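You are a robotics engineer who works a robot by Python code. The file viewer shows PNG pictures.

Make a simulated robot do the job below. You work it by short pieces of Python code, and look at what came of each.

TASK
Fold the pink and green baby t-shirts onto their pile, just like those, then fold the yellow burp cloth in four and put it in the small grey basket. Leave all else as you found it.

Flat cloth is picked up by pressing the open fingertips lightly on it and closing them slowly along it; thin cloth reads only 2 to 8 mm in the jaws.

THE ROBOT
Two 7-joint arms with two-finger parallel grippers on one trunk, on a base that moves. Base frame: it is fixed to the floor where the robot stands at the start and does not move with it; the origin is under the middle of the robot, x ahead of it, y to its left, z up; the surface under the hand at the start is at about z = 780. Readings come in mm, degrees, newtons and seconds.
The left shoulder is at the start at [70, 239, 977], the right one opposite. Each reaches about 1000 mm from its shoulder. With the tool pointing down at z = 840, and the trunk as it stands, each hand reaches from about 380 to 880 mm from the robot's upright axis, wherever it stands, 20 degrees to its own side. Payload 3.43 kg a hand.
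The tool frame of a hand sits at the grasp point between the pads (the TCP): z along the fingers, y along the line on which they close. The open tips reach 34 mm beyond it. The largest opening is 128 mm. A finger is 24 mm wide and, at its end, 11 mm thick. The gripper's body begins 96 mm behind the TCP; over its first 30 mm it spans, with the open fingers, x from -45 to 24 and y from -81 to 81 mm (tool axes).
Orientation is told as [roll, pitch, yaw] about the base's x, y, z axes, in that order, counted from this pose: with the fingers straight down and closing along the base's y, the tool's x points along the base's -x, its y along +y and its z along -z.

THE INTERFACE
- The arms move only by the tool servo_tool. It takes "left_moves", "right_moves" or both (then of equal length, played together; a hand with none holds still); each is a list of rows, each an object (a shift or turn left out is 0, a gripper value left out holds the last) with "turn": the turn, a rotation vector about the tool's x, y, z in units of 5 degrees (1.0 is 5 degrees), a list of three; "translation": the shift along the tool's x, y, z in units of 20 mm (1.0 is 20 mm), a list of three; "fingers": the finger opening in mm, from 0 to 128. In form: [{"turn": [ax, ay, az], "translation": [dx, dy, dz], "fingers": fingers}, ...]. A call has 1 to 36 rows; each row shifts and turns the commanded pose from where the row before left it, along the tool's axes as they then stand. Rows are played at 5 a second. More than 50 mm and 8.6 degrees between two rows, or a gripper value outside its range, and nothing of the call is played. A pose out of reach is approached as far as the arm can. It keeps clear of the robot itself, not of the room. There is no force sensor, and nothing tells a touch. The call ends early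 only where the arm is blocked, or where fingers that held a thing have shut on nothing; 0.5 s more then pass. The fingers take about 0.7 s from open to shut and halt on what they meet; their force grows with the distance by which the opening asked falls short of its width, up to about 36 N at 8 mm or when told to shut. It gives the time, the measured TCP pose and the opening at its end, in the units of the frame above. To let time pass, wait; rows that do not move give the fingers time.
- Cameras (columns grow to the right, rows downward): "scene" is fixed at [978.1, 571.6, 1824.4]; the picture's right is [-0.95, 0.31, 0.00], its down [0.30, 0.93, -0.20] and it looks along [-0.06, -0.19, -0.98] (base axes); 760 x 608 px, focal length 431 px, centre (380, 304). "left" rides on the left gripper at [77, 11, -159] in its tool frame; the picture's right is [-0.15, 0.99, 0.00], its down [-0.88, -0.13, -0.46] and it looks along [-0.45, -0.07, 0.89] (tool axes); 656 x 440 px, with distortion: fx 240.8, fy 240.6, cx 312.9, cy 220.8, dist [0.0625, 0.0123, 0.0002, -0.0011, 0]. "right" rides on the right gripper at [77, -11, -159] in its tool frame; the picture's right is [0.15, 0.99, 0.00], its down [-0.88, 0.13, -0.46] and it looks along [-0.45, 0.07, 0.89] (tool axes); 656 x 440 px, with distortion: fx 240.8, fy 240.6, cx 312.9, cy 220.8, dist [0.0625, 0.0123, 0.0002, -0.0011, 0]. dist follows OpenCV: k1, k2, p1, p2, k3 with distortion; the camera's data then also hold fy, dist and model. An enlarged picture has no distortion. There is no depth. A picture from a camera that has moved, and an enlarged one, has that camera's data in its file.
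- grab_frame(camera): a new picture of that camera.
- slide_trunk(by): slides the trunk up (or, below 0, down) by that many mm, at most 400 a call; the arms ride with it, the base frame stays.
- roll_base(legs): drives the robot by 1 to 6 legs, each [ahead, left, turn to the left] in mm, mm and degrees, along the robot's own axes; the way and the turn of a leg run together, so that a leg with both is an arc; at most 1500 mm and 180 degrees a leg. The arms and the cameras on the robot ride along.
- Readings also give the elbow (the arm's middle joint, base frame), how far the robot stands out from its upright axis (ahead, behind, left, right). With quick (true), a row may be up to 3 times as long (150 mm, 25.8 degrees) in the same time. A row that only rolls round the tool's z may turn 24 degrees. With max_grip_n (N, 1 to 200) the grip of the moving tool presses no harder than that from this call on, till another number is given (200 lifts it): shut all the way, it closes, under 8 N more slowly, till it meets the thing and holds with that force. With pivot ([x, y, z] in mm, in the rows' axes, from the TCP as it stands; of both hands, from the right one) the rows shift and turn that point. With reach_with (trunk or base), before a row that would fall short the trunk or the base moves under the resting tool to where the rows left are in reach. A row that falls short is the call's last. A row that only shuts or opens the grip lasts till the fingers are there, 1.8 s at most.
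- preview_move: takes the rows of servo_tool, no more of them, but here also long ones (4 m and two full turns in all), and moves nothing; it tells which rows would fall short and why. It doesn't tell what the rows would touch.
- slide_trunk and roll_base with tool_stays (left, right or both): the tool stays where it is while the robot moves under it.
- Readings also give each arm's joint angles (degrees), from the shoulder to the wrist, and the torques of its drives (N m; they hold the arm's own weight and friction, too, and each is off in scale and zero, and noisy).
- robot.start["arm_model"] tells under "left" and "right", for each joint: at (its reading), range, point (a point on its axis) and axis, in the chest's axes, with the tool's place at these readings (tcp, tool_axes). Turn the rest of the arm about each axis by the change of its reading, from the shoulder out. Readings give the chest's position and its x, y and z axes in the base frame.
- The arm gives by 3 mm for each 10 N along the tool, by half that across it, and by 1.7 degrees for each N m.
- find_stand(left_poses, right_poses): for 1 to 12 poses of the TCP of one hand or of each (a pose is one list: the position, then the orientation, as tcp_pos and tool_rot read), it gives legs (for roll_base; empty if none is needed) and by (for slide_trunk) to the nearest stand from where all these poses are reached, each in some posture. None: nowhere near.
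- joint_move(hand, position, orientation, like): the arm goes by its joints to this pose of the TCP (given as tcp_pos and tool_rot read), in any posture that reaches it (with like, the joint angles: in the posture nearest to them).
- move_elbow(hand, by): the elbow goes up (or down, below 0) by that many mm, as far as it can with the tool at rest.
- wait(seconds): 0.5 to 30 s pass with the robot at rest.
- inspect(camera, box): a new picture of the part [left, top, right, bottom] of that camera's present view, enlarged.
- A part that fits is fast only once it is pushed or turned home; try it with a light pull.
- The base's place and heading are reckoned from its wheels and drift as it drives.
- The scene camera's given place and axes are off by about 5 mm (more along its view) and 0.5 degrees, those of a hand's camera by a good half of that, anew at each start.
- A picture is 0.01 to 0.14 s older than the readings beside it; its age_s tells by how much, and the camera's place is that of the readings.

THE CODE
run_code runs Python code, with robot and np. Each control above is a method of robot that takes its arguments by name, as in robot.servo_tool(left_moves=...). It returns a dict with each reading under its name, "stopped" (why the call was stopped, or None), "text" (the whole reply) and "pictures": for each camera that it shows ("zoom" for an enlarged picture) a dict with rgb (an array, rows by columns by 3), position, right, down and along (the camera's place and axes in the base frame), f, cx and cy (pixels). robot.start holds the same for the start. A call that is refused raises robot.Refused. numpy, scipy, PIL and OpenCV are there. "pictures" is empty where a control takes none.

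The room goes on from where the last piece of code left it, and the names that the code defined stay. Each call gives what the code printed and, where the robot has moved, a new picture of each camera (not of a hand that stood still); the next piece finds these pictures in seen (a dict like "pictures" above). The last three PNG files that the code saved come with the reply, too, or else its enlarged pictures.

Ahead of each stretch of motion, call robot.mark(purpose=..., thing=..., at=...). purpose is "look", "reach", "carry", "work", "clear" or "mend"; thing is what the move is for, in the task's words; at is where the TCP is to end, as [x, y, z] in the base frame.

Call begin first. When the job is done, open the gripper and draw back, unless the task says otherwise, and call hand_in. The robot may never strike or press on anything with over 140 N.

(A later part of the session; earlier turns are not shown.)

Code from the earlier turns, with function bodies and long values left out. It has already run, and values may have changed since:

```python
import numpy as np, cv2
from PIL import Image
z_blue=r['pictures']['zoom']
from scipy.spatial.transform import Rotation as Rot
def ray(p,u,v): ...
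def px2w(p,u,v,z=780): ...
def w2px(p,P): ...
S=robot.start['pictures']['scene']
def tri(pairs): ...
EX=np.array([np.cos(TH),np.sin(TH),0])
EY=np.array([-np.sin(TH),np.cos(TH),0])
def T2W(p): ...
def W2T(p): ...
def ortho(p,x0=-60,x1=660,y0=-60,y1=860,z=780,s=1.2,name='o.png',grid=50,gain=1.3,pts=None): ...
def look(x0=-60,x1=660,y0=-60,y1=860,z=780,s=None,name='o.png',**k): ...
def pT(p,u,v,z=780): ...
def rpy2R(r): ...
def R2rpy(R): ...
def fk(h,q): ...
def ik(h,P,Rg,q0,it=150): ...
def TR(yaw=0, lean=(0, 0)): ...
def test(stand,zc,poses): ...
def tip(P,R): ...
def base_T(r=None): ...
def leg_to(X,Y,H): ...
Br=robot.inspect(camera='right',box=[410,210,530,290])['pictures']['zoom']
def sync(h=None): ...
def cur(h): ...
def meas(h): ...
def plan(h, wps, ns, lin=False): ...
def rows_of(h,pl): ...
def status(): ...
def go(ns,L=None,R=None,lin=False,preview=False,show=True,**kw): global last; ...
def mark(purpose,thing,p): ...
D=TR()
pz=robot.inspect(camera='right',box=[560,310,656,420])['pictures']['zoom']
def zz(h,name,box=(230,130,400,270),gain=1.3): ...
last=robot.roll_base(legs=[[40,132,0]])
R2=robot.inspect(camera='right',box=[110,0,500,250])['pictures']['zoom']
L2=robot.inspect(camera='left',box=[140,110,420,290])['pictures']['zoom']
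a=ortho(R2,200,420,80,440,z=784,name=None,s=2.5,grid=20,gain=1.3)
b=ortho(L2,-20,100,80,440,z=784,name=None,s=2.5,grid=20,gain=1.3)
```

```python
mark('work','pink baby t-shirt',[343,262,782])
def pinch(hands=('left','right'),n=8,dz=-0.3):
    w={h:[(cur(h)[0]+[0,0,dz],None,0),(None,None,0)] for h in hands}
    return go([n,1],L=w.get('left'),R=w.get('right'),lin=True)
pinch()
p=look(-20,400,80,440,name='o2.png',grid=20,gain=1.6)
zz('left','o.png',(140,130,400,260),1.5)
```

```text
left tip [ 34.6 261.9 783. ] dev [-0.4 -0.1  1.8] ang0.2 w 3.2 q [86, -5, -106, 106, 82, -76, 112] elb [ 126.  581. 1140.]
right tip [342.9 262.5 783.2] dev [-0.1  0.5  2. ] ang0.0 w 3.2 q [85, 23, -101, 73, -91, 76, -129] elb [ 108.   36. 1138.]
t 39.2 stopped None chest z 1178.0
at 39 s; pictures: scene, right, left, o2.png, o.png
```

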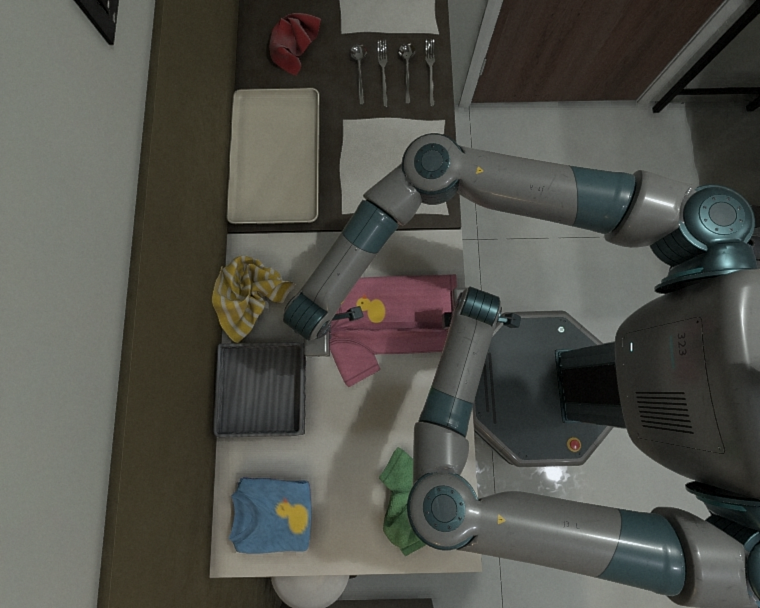

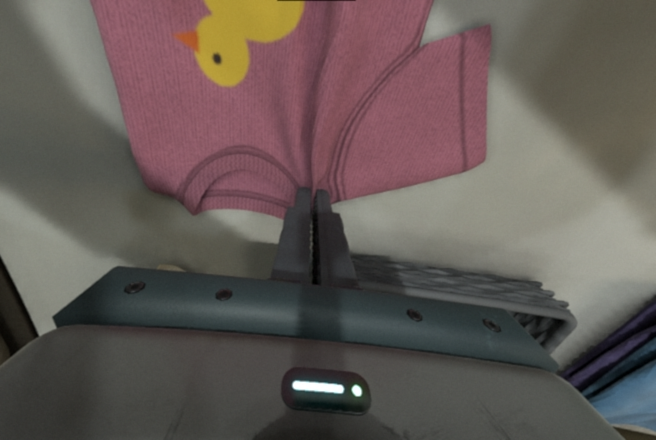

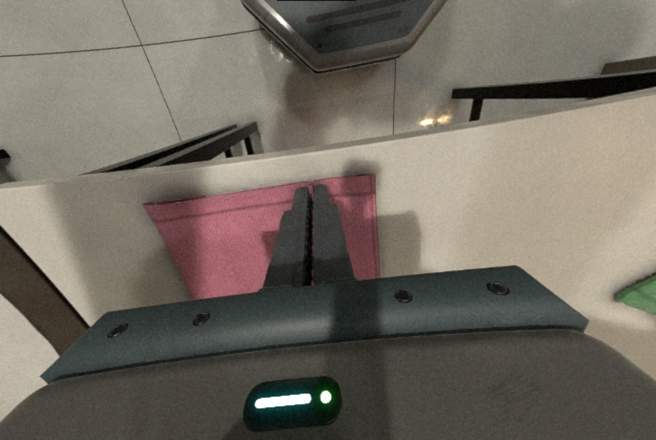

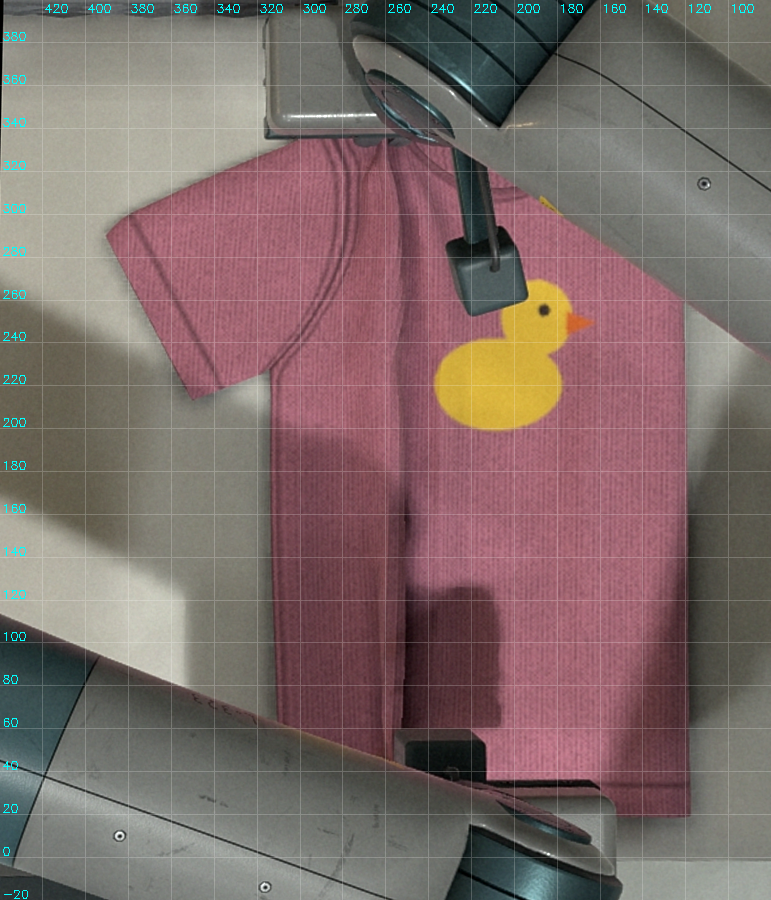

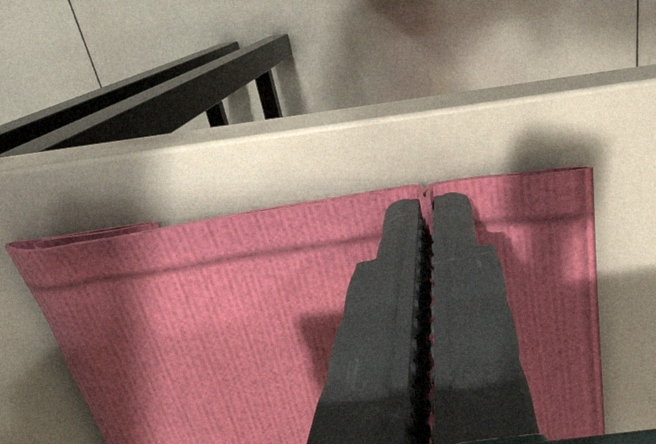

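```python
mark('work','pink baby t-shirt',[343,102,927])
path=[(238,850,-5),(185,902,-12),(102,927,-20)]
go([4,4,5],L=[([34,y,z],TR(0,(0,l)),None) for y,z,l in path],R=[([343.5,y,z],TR(0,(0,l)),None) for y,z,l in path])
zz('left','o.png',(230,110,400,230),1.5);zz('right','o2.png',(200,0,430,210),1.4)
p=look(-20,400,40,340,name='o3.png',grid=20,gain=1.6)
```

```text
left tip [ 33.9 102.4 927.8] dev [-0.1  0.4  0.8] ang0.2 w 3.2 q [91, -12, -90, 98, 84, -71, 111] elb [ 116.  528. 1188.]
right tip [343.5 102.5 927.5] dev [-0.   0.5  0.5] ang0.3 w 3.2 q [100, 30, -107, 78, -93, 95, -134] elb [  85.  -16. 1235.]
t 42.4 stopped None chest z 1177.2
at 43 s; pictures: scene, right, left, o.png, o2.png, o3.png
```

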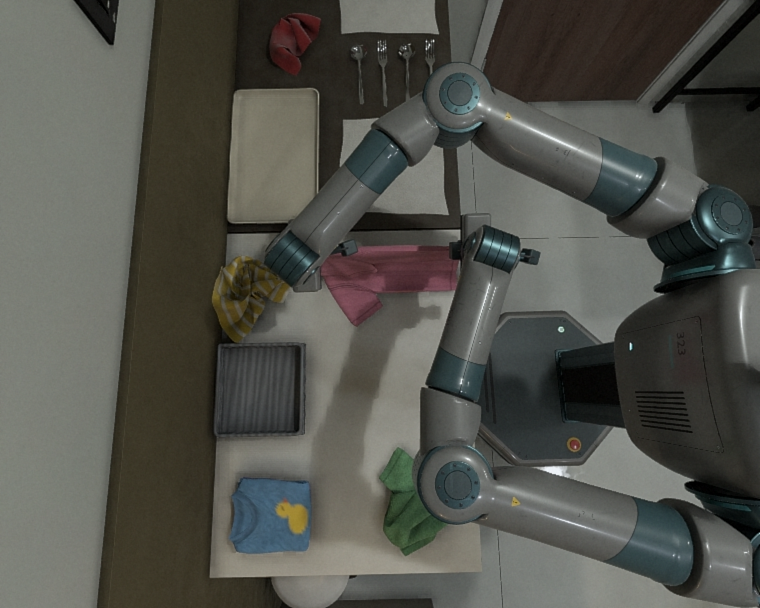

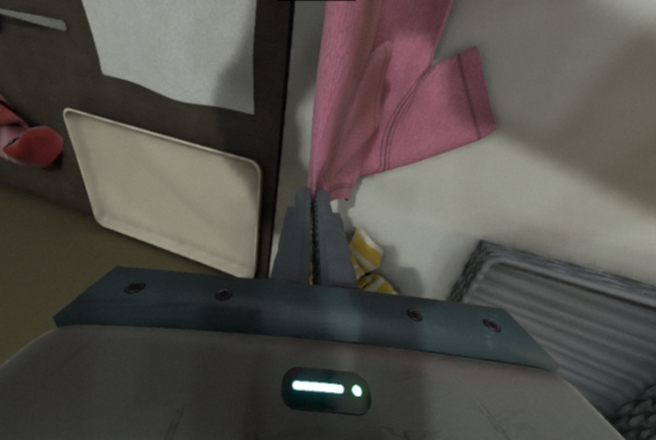

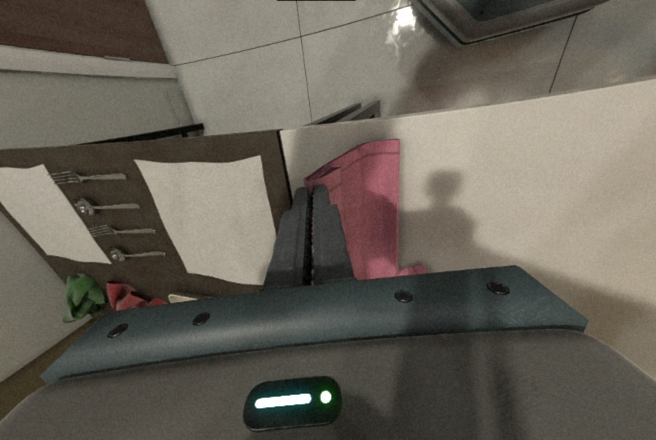

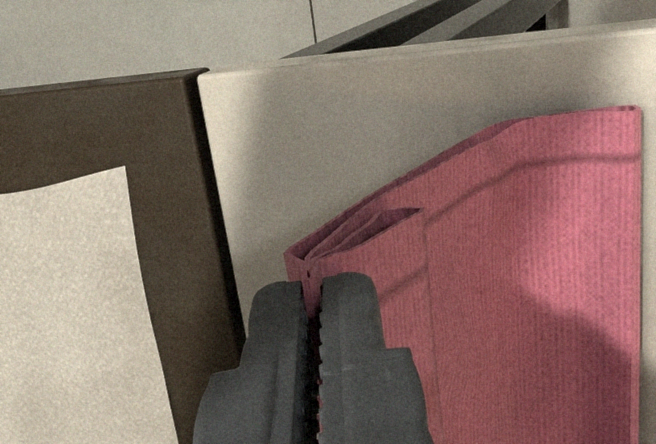

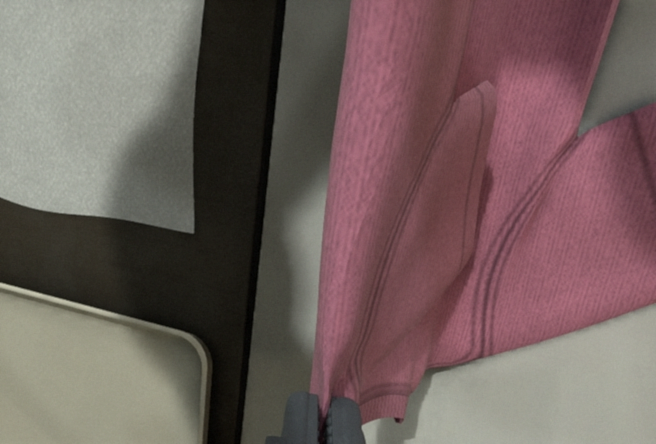

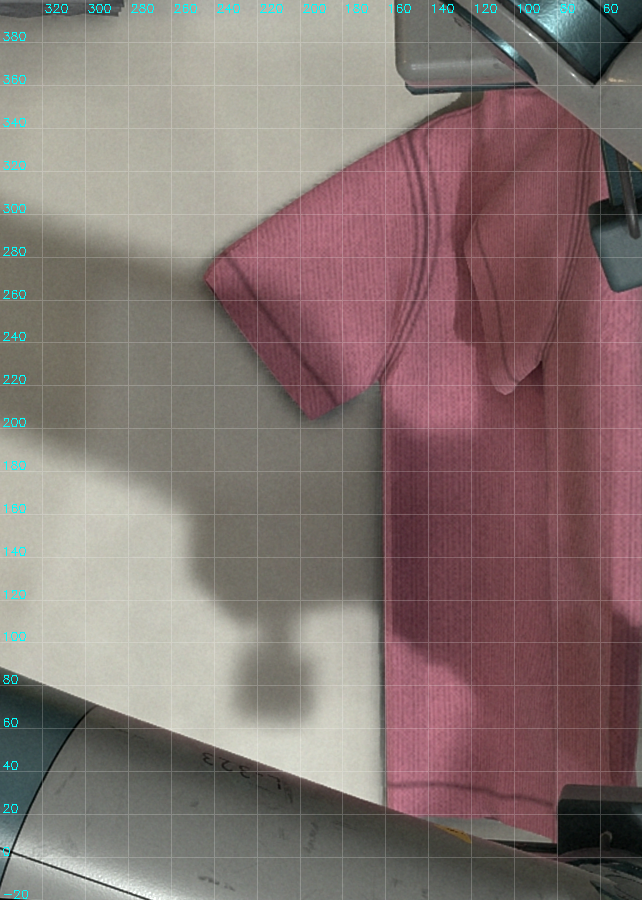

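```python
mark('work','pink baby t-shirt',[343,241,793])
path=[(142,902,-25),(182,864,-30),(214,829,-30),(241,793,-30)]
go([4,4,4,4],L=[([34,y,z],TR(0,(0,l)),None) for y,z,l in path],R=[([343.5,y,z],TR(0,(0,l)),None) for y,z,l in path])
zz('left','o.png',(170,130,360,250),1.5);zz('right','o2.png',(130,0,430,240),1.4)
p=look(-20,400,40,340,name='o3.png',grid=20,gain=1.6)
```

```text
left tip [ 34.2 241.1 793.5] dev [0.2 0.1 0.5] ang0.2 w 3.2 q [77, 12, -102, 120, 59, -56, 114] elb [ 117.  705. 1074.]
right tip [343.8 241.5 793.8] dev [0.3 0.5 0.8] ang0.4 w 3.2 q [87, 8, -112, 63, -99, 94, -123] elb [ 129.  144. 1147.]
t 46.9 stopped None chest z 1177.9
at 47 s; pictures: scene, right, left, o.png, o2.png, o3.png
```

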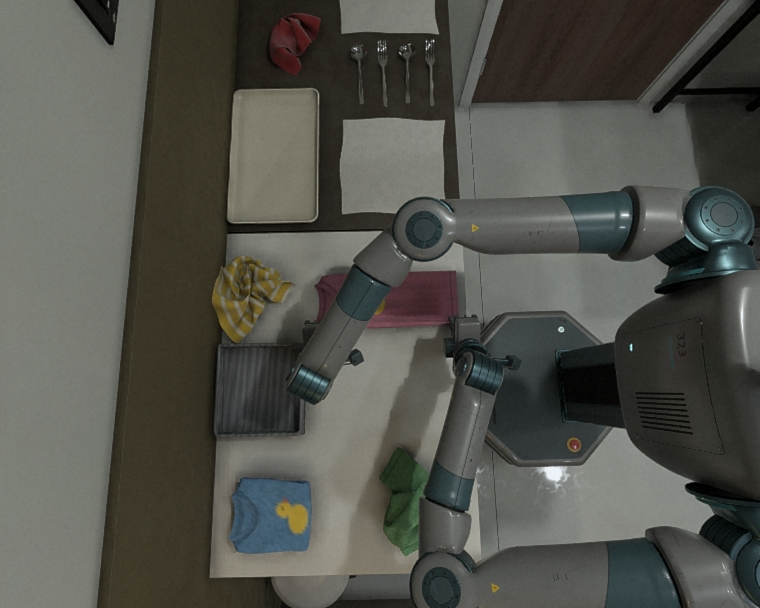

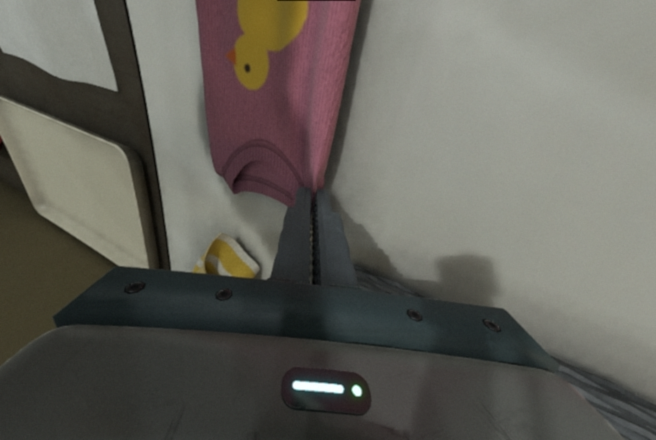

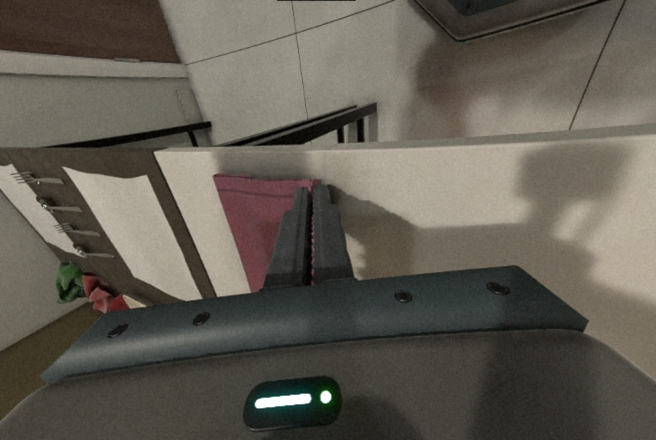

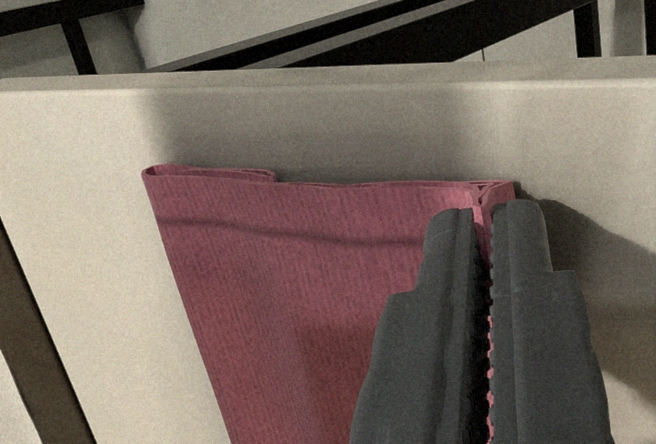

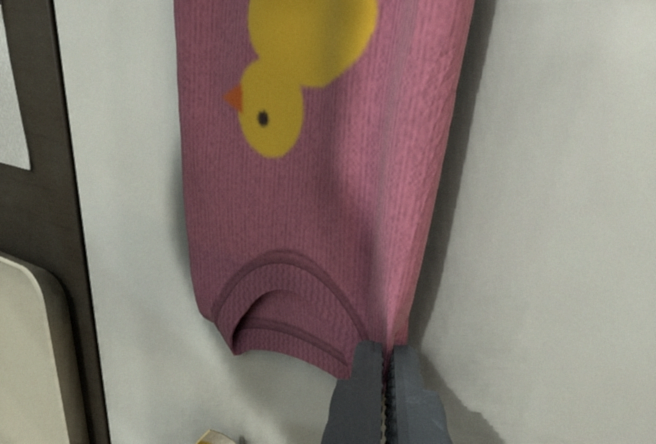

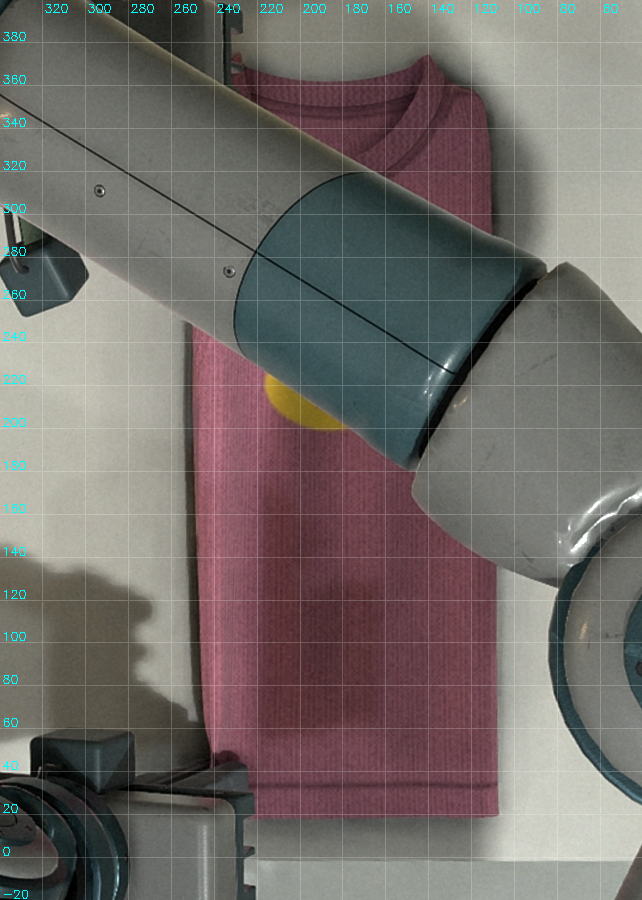

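```python
mark('clear','pink baby t-shirt',[343,256,815])
go([3,3],L=[([34,243,795],None,20),([34,256,815],TR(0,(0,-24)),30)],R=[([343,243,795],None,20),([343,256,815],TR(0,(0,-24)),30)],show=False)
mark('reach','pink baby t-shirt',[198,90,850])
args=dict(ns=[6,5,6],L=[([50,320,850],TR(-25,(0,-12)),36),([120,345,855],TR(-60,(0,-4)),40),([195,330,850],TR(-90),44)],
 R=[([335,190,860],TR(-80,(0,-8)),36),([290,110,865],TR(-175),40),([200,90,850],TR(-270),44)],quick=True)
go(**args)
p=look(-20,400,40,340,name='o3.png',grid=20,gain=1.6,z=788)
```

```text
left tip [195.1 330.3 850.6] dev [0.1 0.3 0.6] ang0.2 w 45.2 q [95, 6, -105, 92, 94, -75, -5] elb [ 132.  659. 1206.]
right tip [200.2  90.5 850.7] dev [0.2 0.5 0.7] ang0.1 w 42.4 q [91, 54, -100, 109, -93, 81, 145] elb [ -20. -157. 1179.]
t 53.7 stopped None chest z 1178.8
at 54 s; pictures: scene, right, left, o3.png
```

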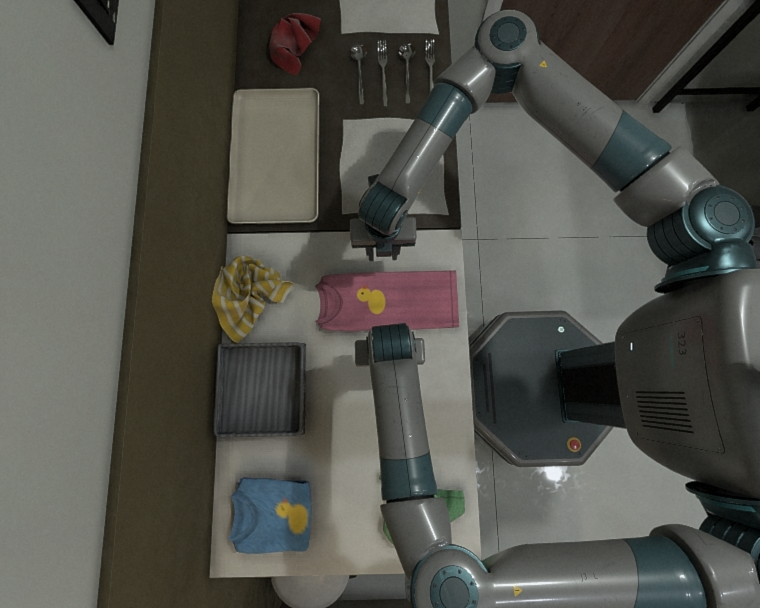

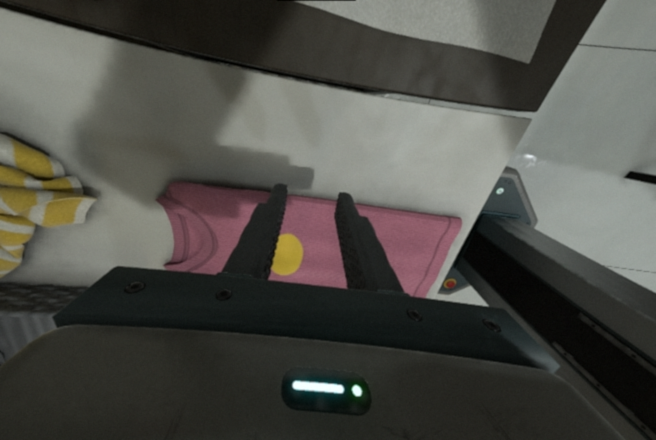

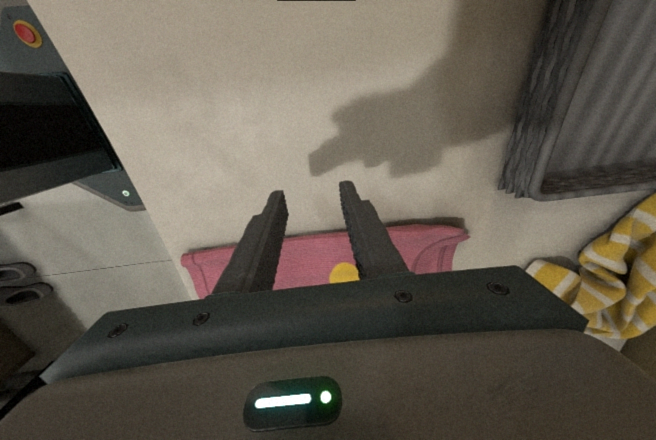

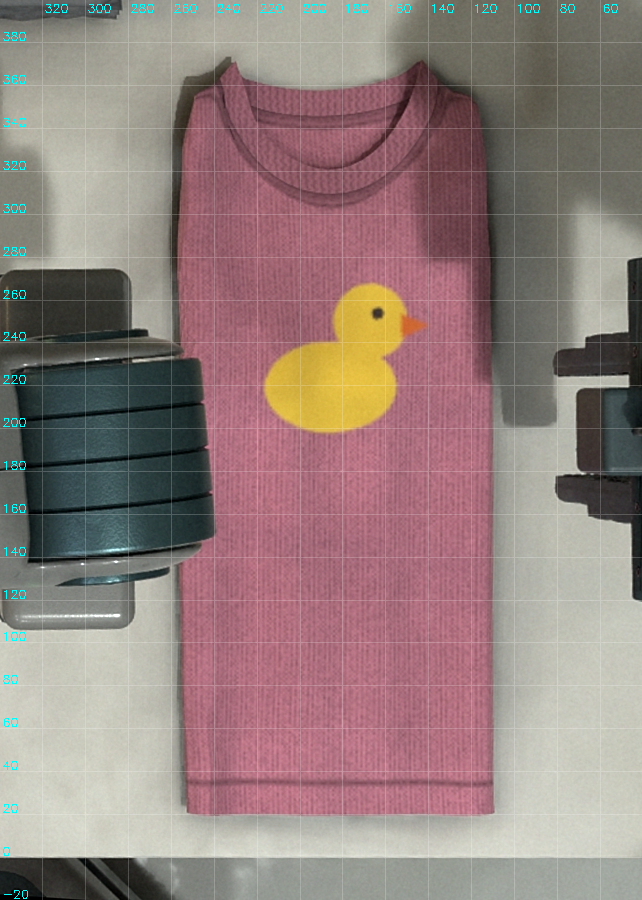

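```python
YL=TR(-90);YR=TR(90)
mark('reach','pink baby t-shirt',[189,123,785])
args=dict(ns=[6,4],L=[([189,245,808],YL,48),([189,242,784],YL,48)],R=[([189,121,808],YR,48),([189,123,784],YR,48)])
go(**args,preview=True)
```

```text
max step 22 mm 0.0 deg
every row is in reach
at 54 s; pictures: scene
```

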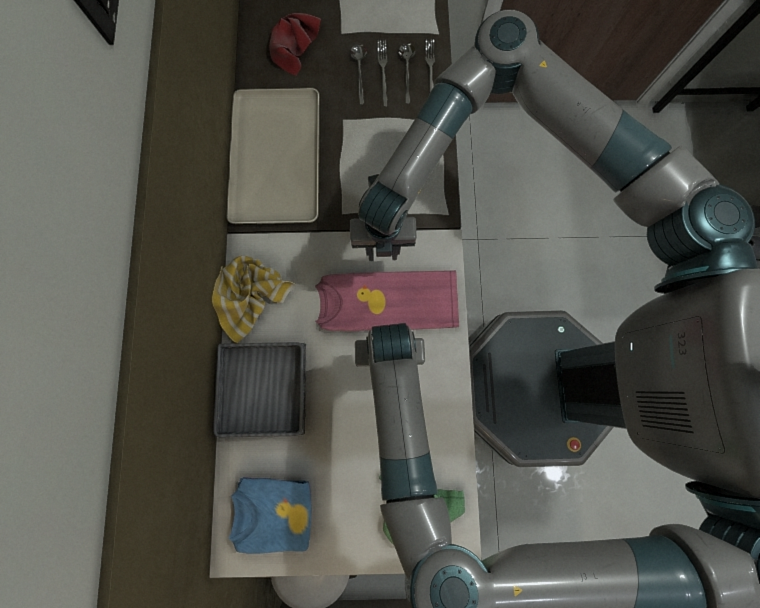

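```python
go(**args)
zz('left','o.png',(220,120,410,260),1.5);zz('right','o2.png',(220,120,410,260),1.5)
```

```text
left tip [189.2 241.6 785.9] dev [ 0.2 -0.4  1.9] ang0.0 w 48.0 q [88, -7, -107, 78, 91, -73, -5] elb [ 125.  567. 1154.]
right tip [189.6 123.7 785.9] dev [0.6 0.7 1.9] ang0.1 w 48.4 q [85, 50, -102, 110, -99, 76, 151] elb [  -2. -138. 1145.]
t 56.2 stopped None chest z 1178.0
at 56 s; pictures: scene, right, left, o.png, o2.png
```

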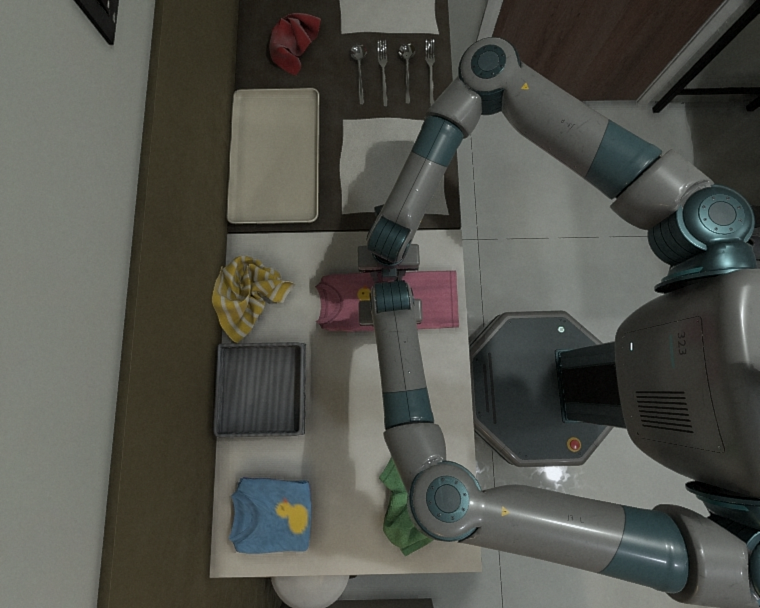

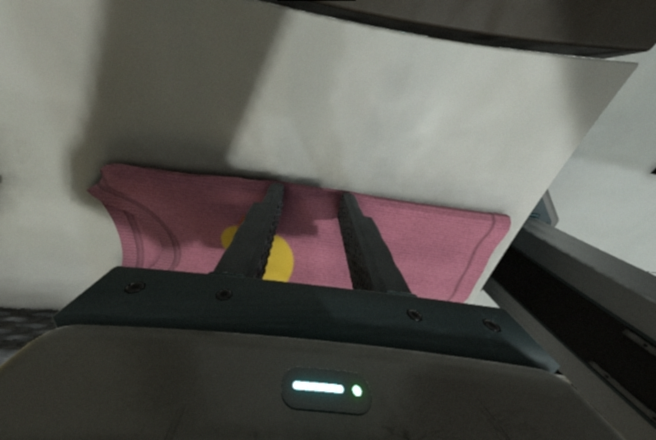

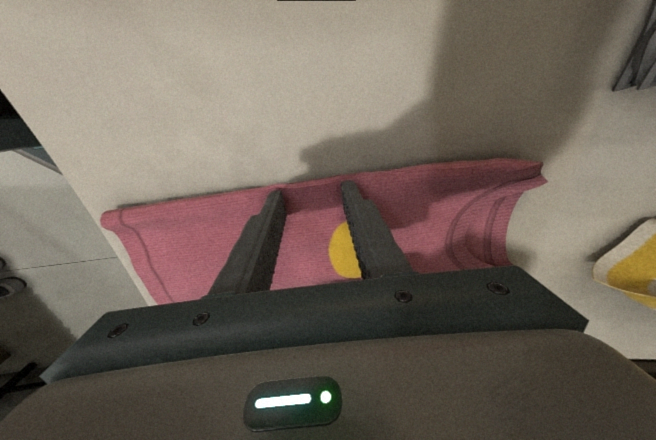

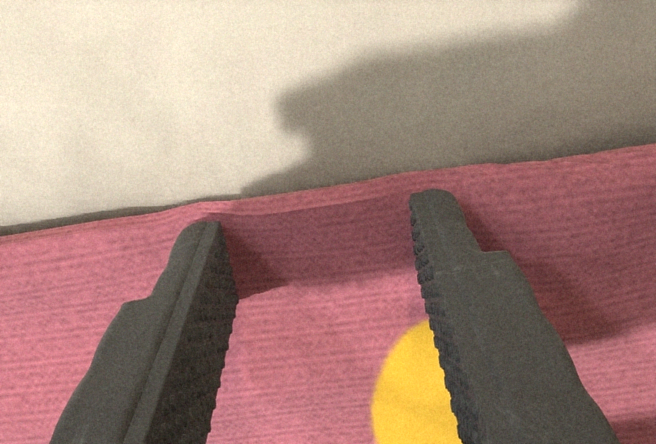

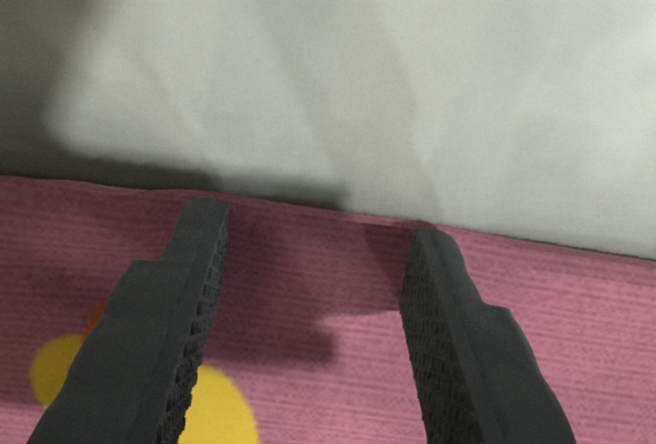

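```python
mark('work','pink baby t-shirt',[189,123,785])
pinch(n=10,dz=-0.5)
zz('left','o.png',(220,120,410,260),1.5);zz('right','o2.png',(220,120,410,260),1.5)
```

```text
left tip [189.2 241.9 785.7] dev [ 0.2 -0.1  2.2] ang0.3 w 6.4 q [88, -7, -107, 78, 91, -73, -5] elb [ 124.  568. 1154.]
right tip [189.5 124.3 785.8] dev [0.5 1.3 2.3] ang0.2 w 7.2 q [85, 50, -102, 110, -99, 76, 151] elb [-1.000e+00 -1.370e+02  1.144e+03]
t 64.3 stopped None chest z 1177.9
at 64 s; pictures: scene, right, left, o.png, o2.png
```

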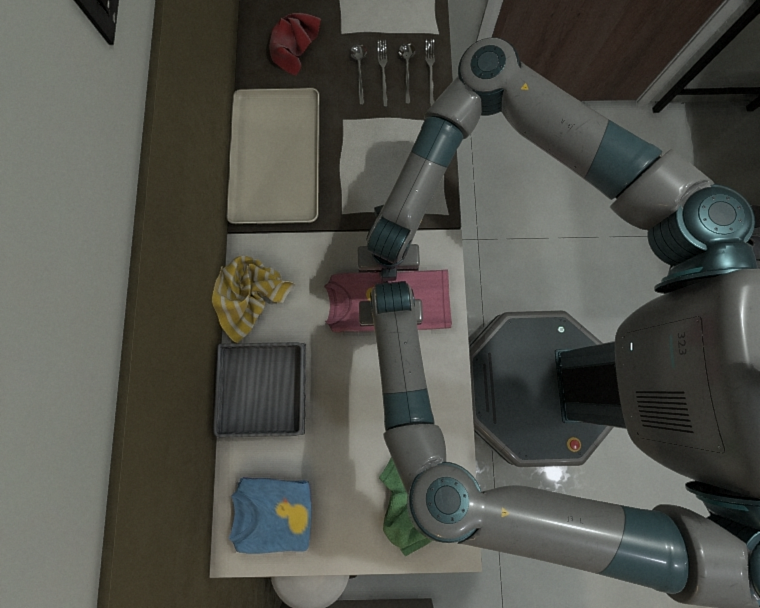

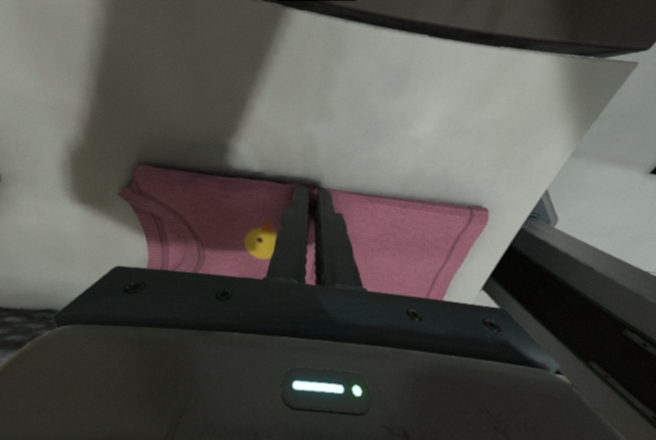

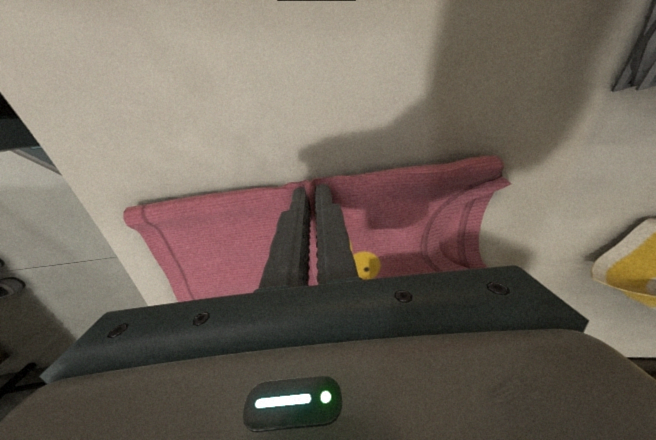

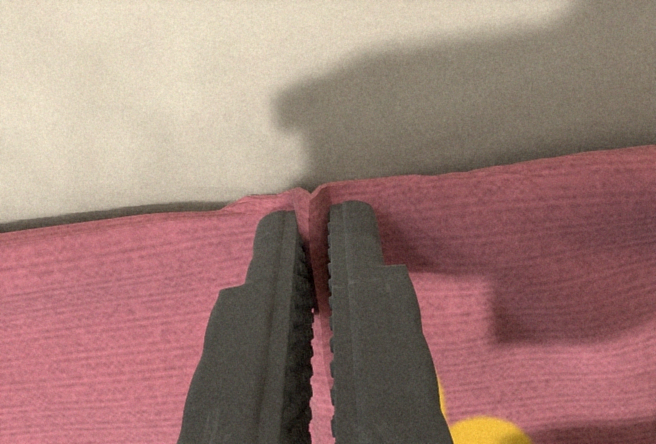

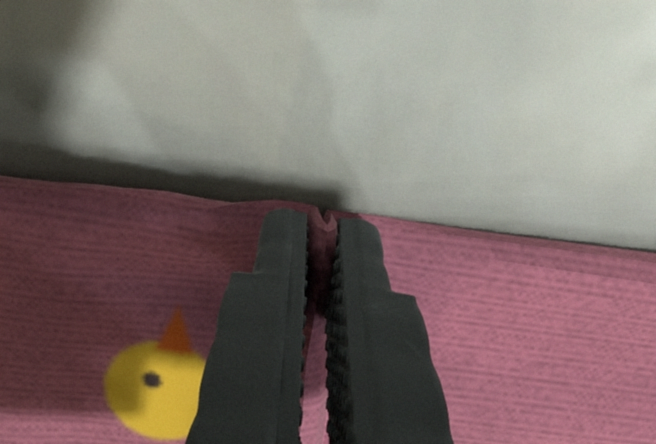

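```python
mark('carry','pink baby t-shirt',[320,123,1000])
path=[(225,855),(290,935),(320,1000)]
go([5,5,5],L=[([x,243,z],None,None) for x,z in path],R=[([x,122,z],None,None) for x,z in path])
def shifted(p,off):
    q=dict(p);q['position']=np.array(p['position'])-off[0]*EX-off[1]*EY;return q
for a,b in [((shifted(Br,(0,5)),(505,192)),(z_blue,(535,515))),((shifted(pz,(0,5)),(560,385)),(z_blue,(178,262))),((shifted(pz,(0,5)),(482,327)),(z_blue,(218,181))),((shifted(Br,(0,5)),(325,163)),(z_blue,(530,320)))]:
    X,e=tri([a,b]);print(W2T(X).round(1),e)
zz('left','o.png',(220,120,410,260),1.5);zz('right','o2.png',(220,120,410,260),1.5)
```

```text
left tip [ 320.6  243.2 1001.3] dev [0.6 0.2 1.3] ang0.2 w 6.4 q [101, -14, -96, 44, 103, -92, -33] elb [ 105.  516. 1255.]
right tip [ 320.7  123.1 1001. ] dev [0.7 1.1 1. ] ang0.3 w 7.2 q [102, 39, -95, 83, -81, 94, 133] elb [  47.  -75. 1249.]
t 68.6 stopped None chest z 1177.5
[381.  727.2 820.8] [array([12.5, -9.5]), array([-11.7,  -6.8])]
[551.8 619.6 807.3] [array([11.8, -8.8]), array([-8.1, -4.4])]
[534.9 585.  802.9] [array([ 9.3, -7.1]), array([-6.3, -3.5])]
[382.9 646.8 815.2] [array([ 7.2, -5.6]), array([-6.6, -4.2])]
at 69 s; pictures: scene, right, left, o.png, o2.png
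```

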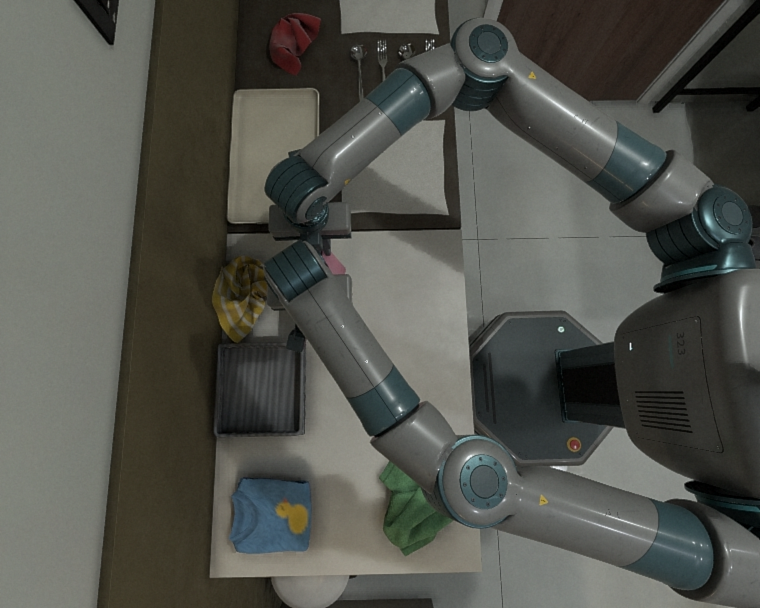

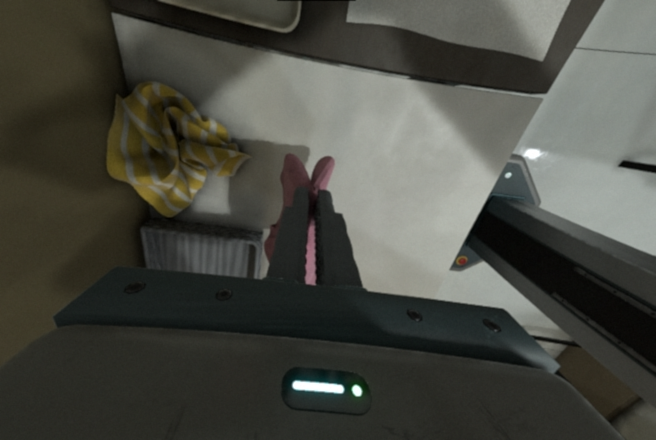

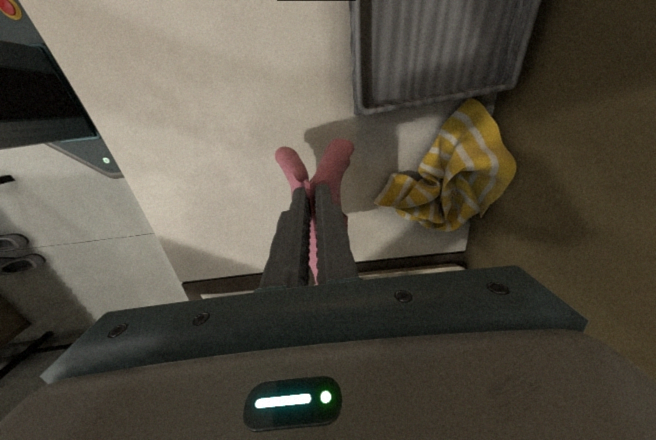

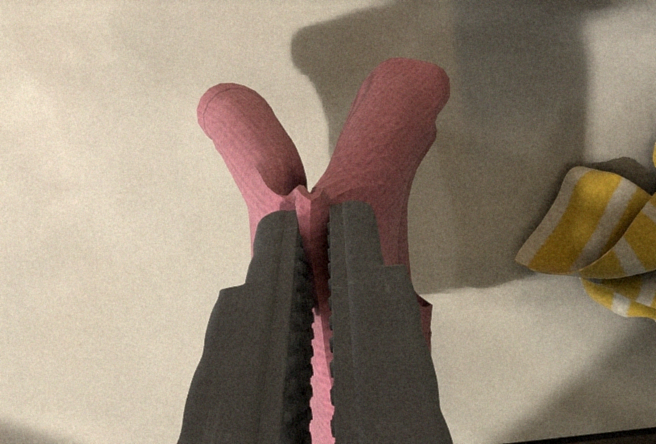

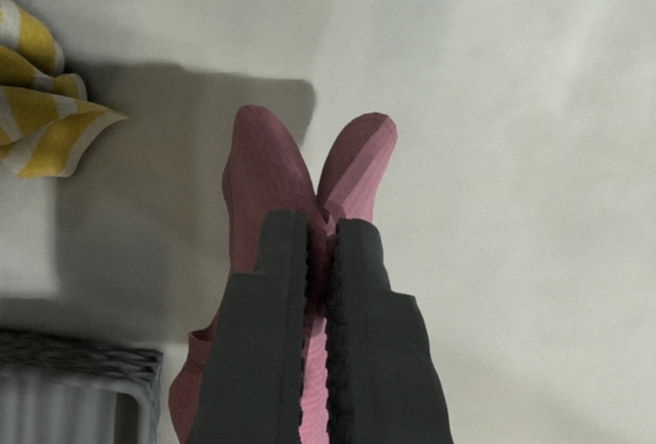

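```python
mark('carry','pink baby t-shirt',[562,599,1000])
b0=base_T()
def roll(legs,**k):
    global last
    r0=last
    last=robot.roll_base(legs=legs,**k)
    x0,y0,h0=r0['robot x, y, heading'];x1,y1,h1=last['robot x, y, heading']
    if last['stopped']: print(last['stopped'])
    sync();print('base',base_T().round(1))
roll([[15,225,0]]);status()
cL,cR=cur('left')[0],cur('right')[0];dy=(cL[1]-cR[1])/2;print(dy)
def two(path,dy,yawc=0):
    u=Rot.from_euler('z',yawc,degrees=True).apply([0,1,0])
    return dict(L=[(np.array([x,y,z])+dy*u,TR(-90+yawc,(l,0)),None) for x,y,z,l in path],R=[(np.array([x,y,z])-dy*u,TR(90+yawc,(l,0)),None) for x,y,z,l in path])
args=dict(ns=[8,6,6],**two([(390,560,1030,12),(490,650,1025,28),(558,659,1000,35)],60.5))
go(**args,preview=True)
```

```text
base [-3.493e+02  6.436e+02 -4.000e-01]
left tip [ 335.5  472.9 1001.2] dev [0. 0. 0.] ang0.0 w 6.4 q [101, -14, -96, 44, 103, -92, -33] elb [ 121.  747. 1255.]
right tip [ 335.7  352.6 1000.7] dev [0. 0. 0.] ang0.0 w 7.2 q [102, 39, -95, 82, -81, 94, 133] elb [  61.  155. 1249.]
t 72.1 stopped None chest z 1177.5
60.17814090292822
max step 26 mm 2.8 deg
every row is in reach
at 72 s; pictures: scene, right, left
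```

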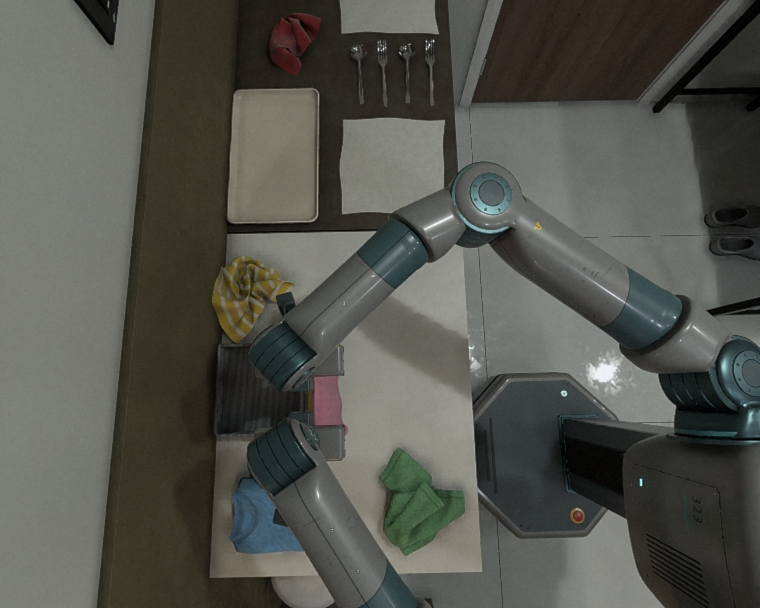

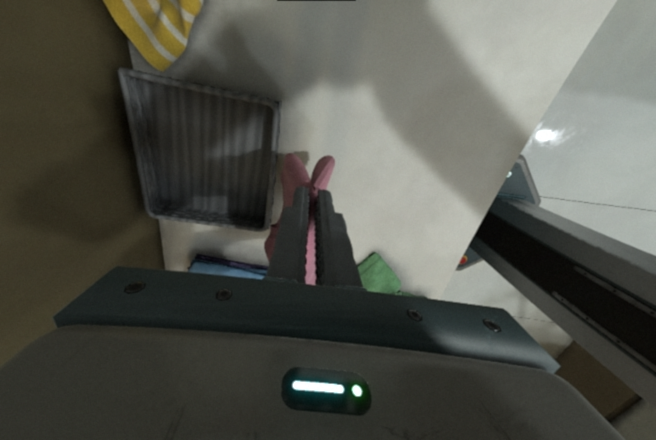

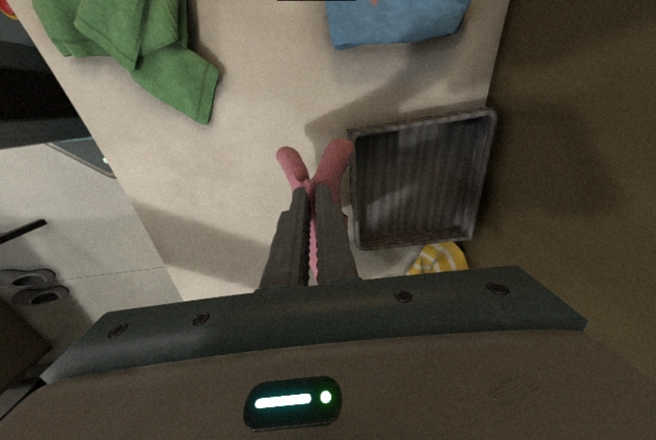

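```python
Lp=robot.inspect(camera='left',box=[20,0,520,270])['pictures']['zoom']
ortho(Lp,-20,640,250,760,z=782,name='o.png',s=1.5,grid=50)
ortho(S,-20,640,250,760,z=782,name='o2.png',s=1.5,grid=50)
```

```text
at 73 s; pictures: o.png, o2.png
```

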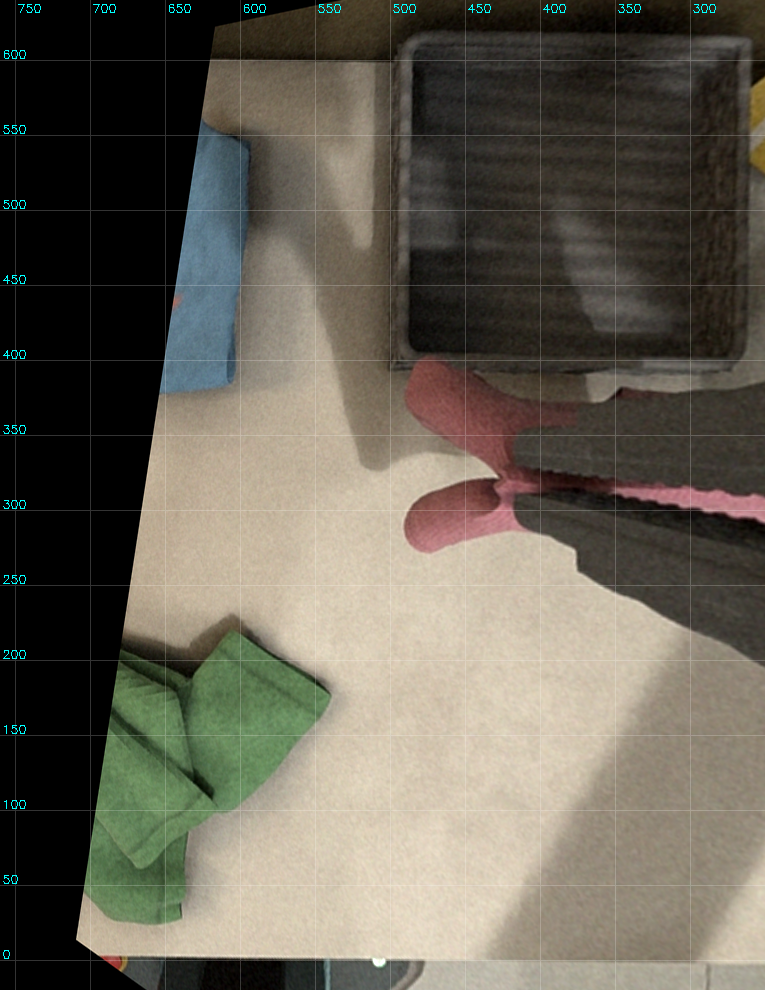

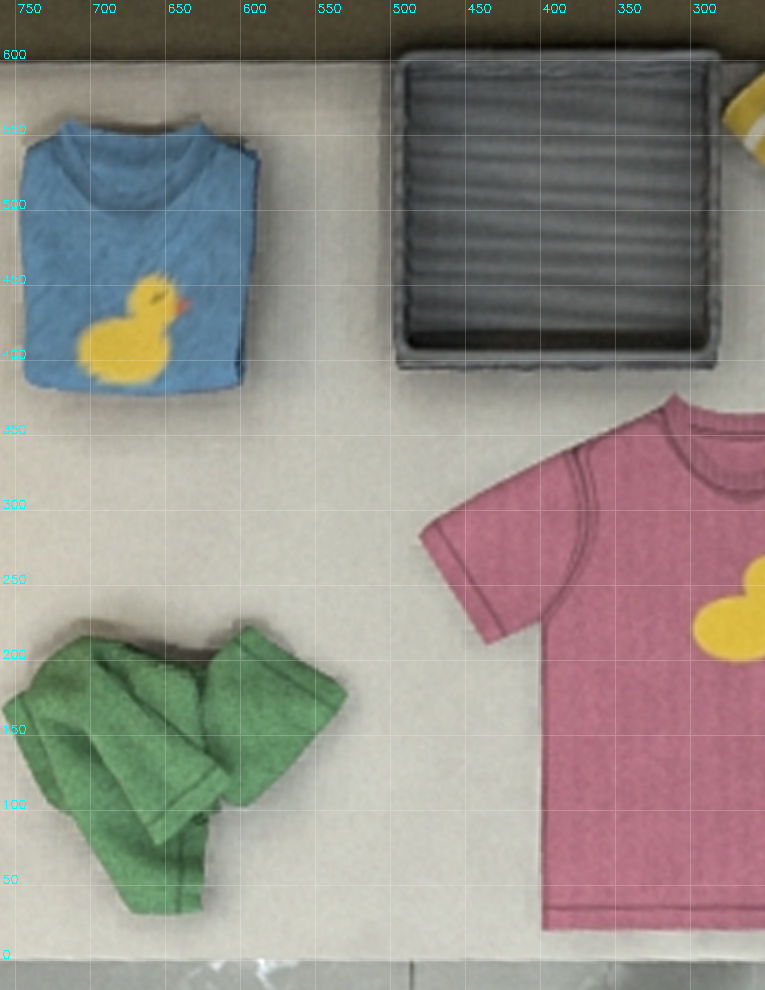

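```python
args=dict(ns=[8,6,6],**two([(390,560,1030,12),(490,653,1025,28),(556,663,997,35)],60.3))
go(**args)
zz('left','o.png',(220,90,480,280),1.5);zz('right','o2.png',(150,90,410,280),1.5)
```

```text
left tip [556.1 723.4 996.6] dev [ 0.1  0.1 -0.4] ang0.3 w 6.0 q [99, 14, -102, 62, 74, -63, -36] elb [ 140.  951. 1239.]
right tip [556.2 604.3 996.2] dev [ 0.2  1.6 -0.8] ang0.2 w 6.8 q [97, 7, -97, 56, -109, 66, 144] elb [ 143.  382. 1224.]
t 78.0 stopped None chest z 1177.7
at 79 s; pictures: scene, right, left, o.png, o2.png
```

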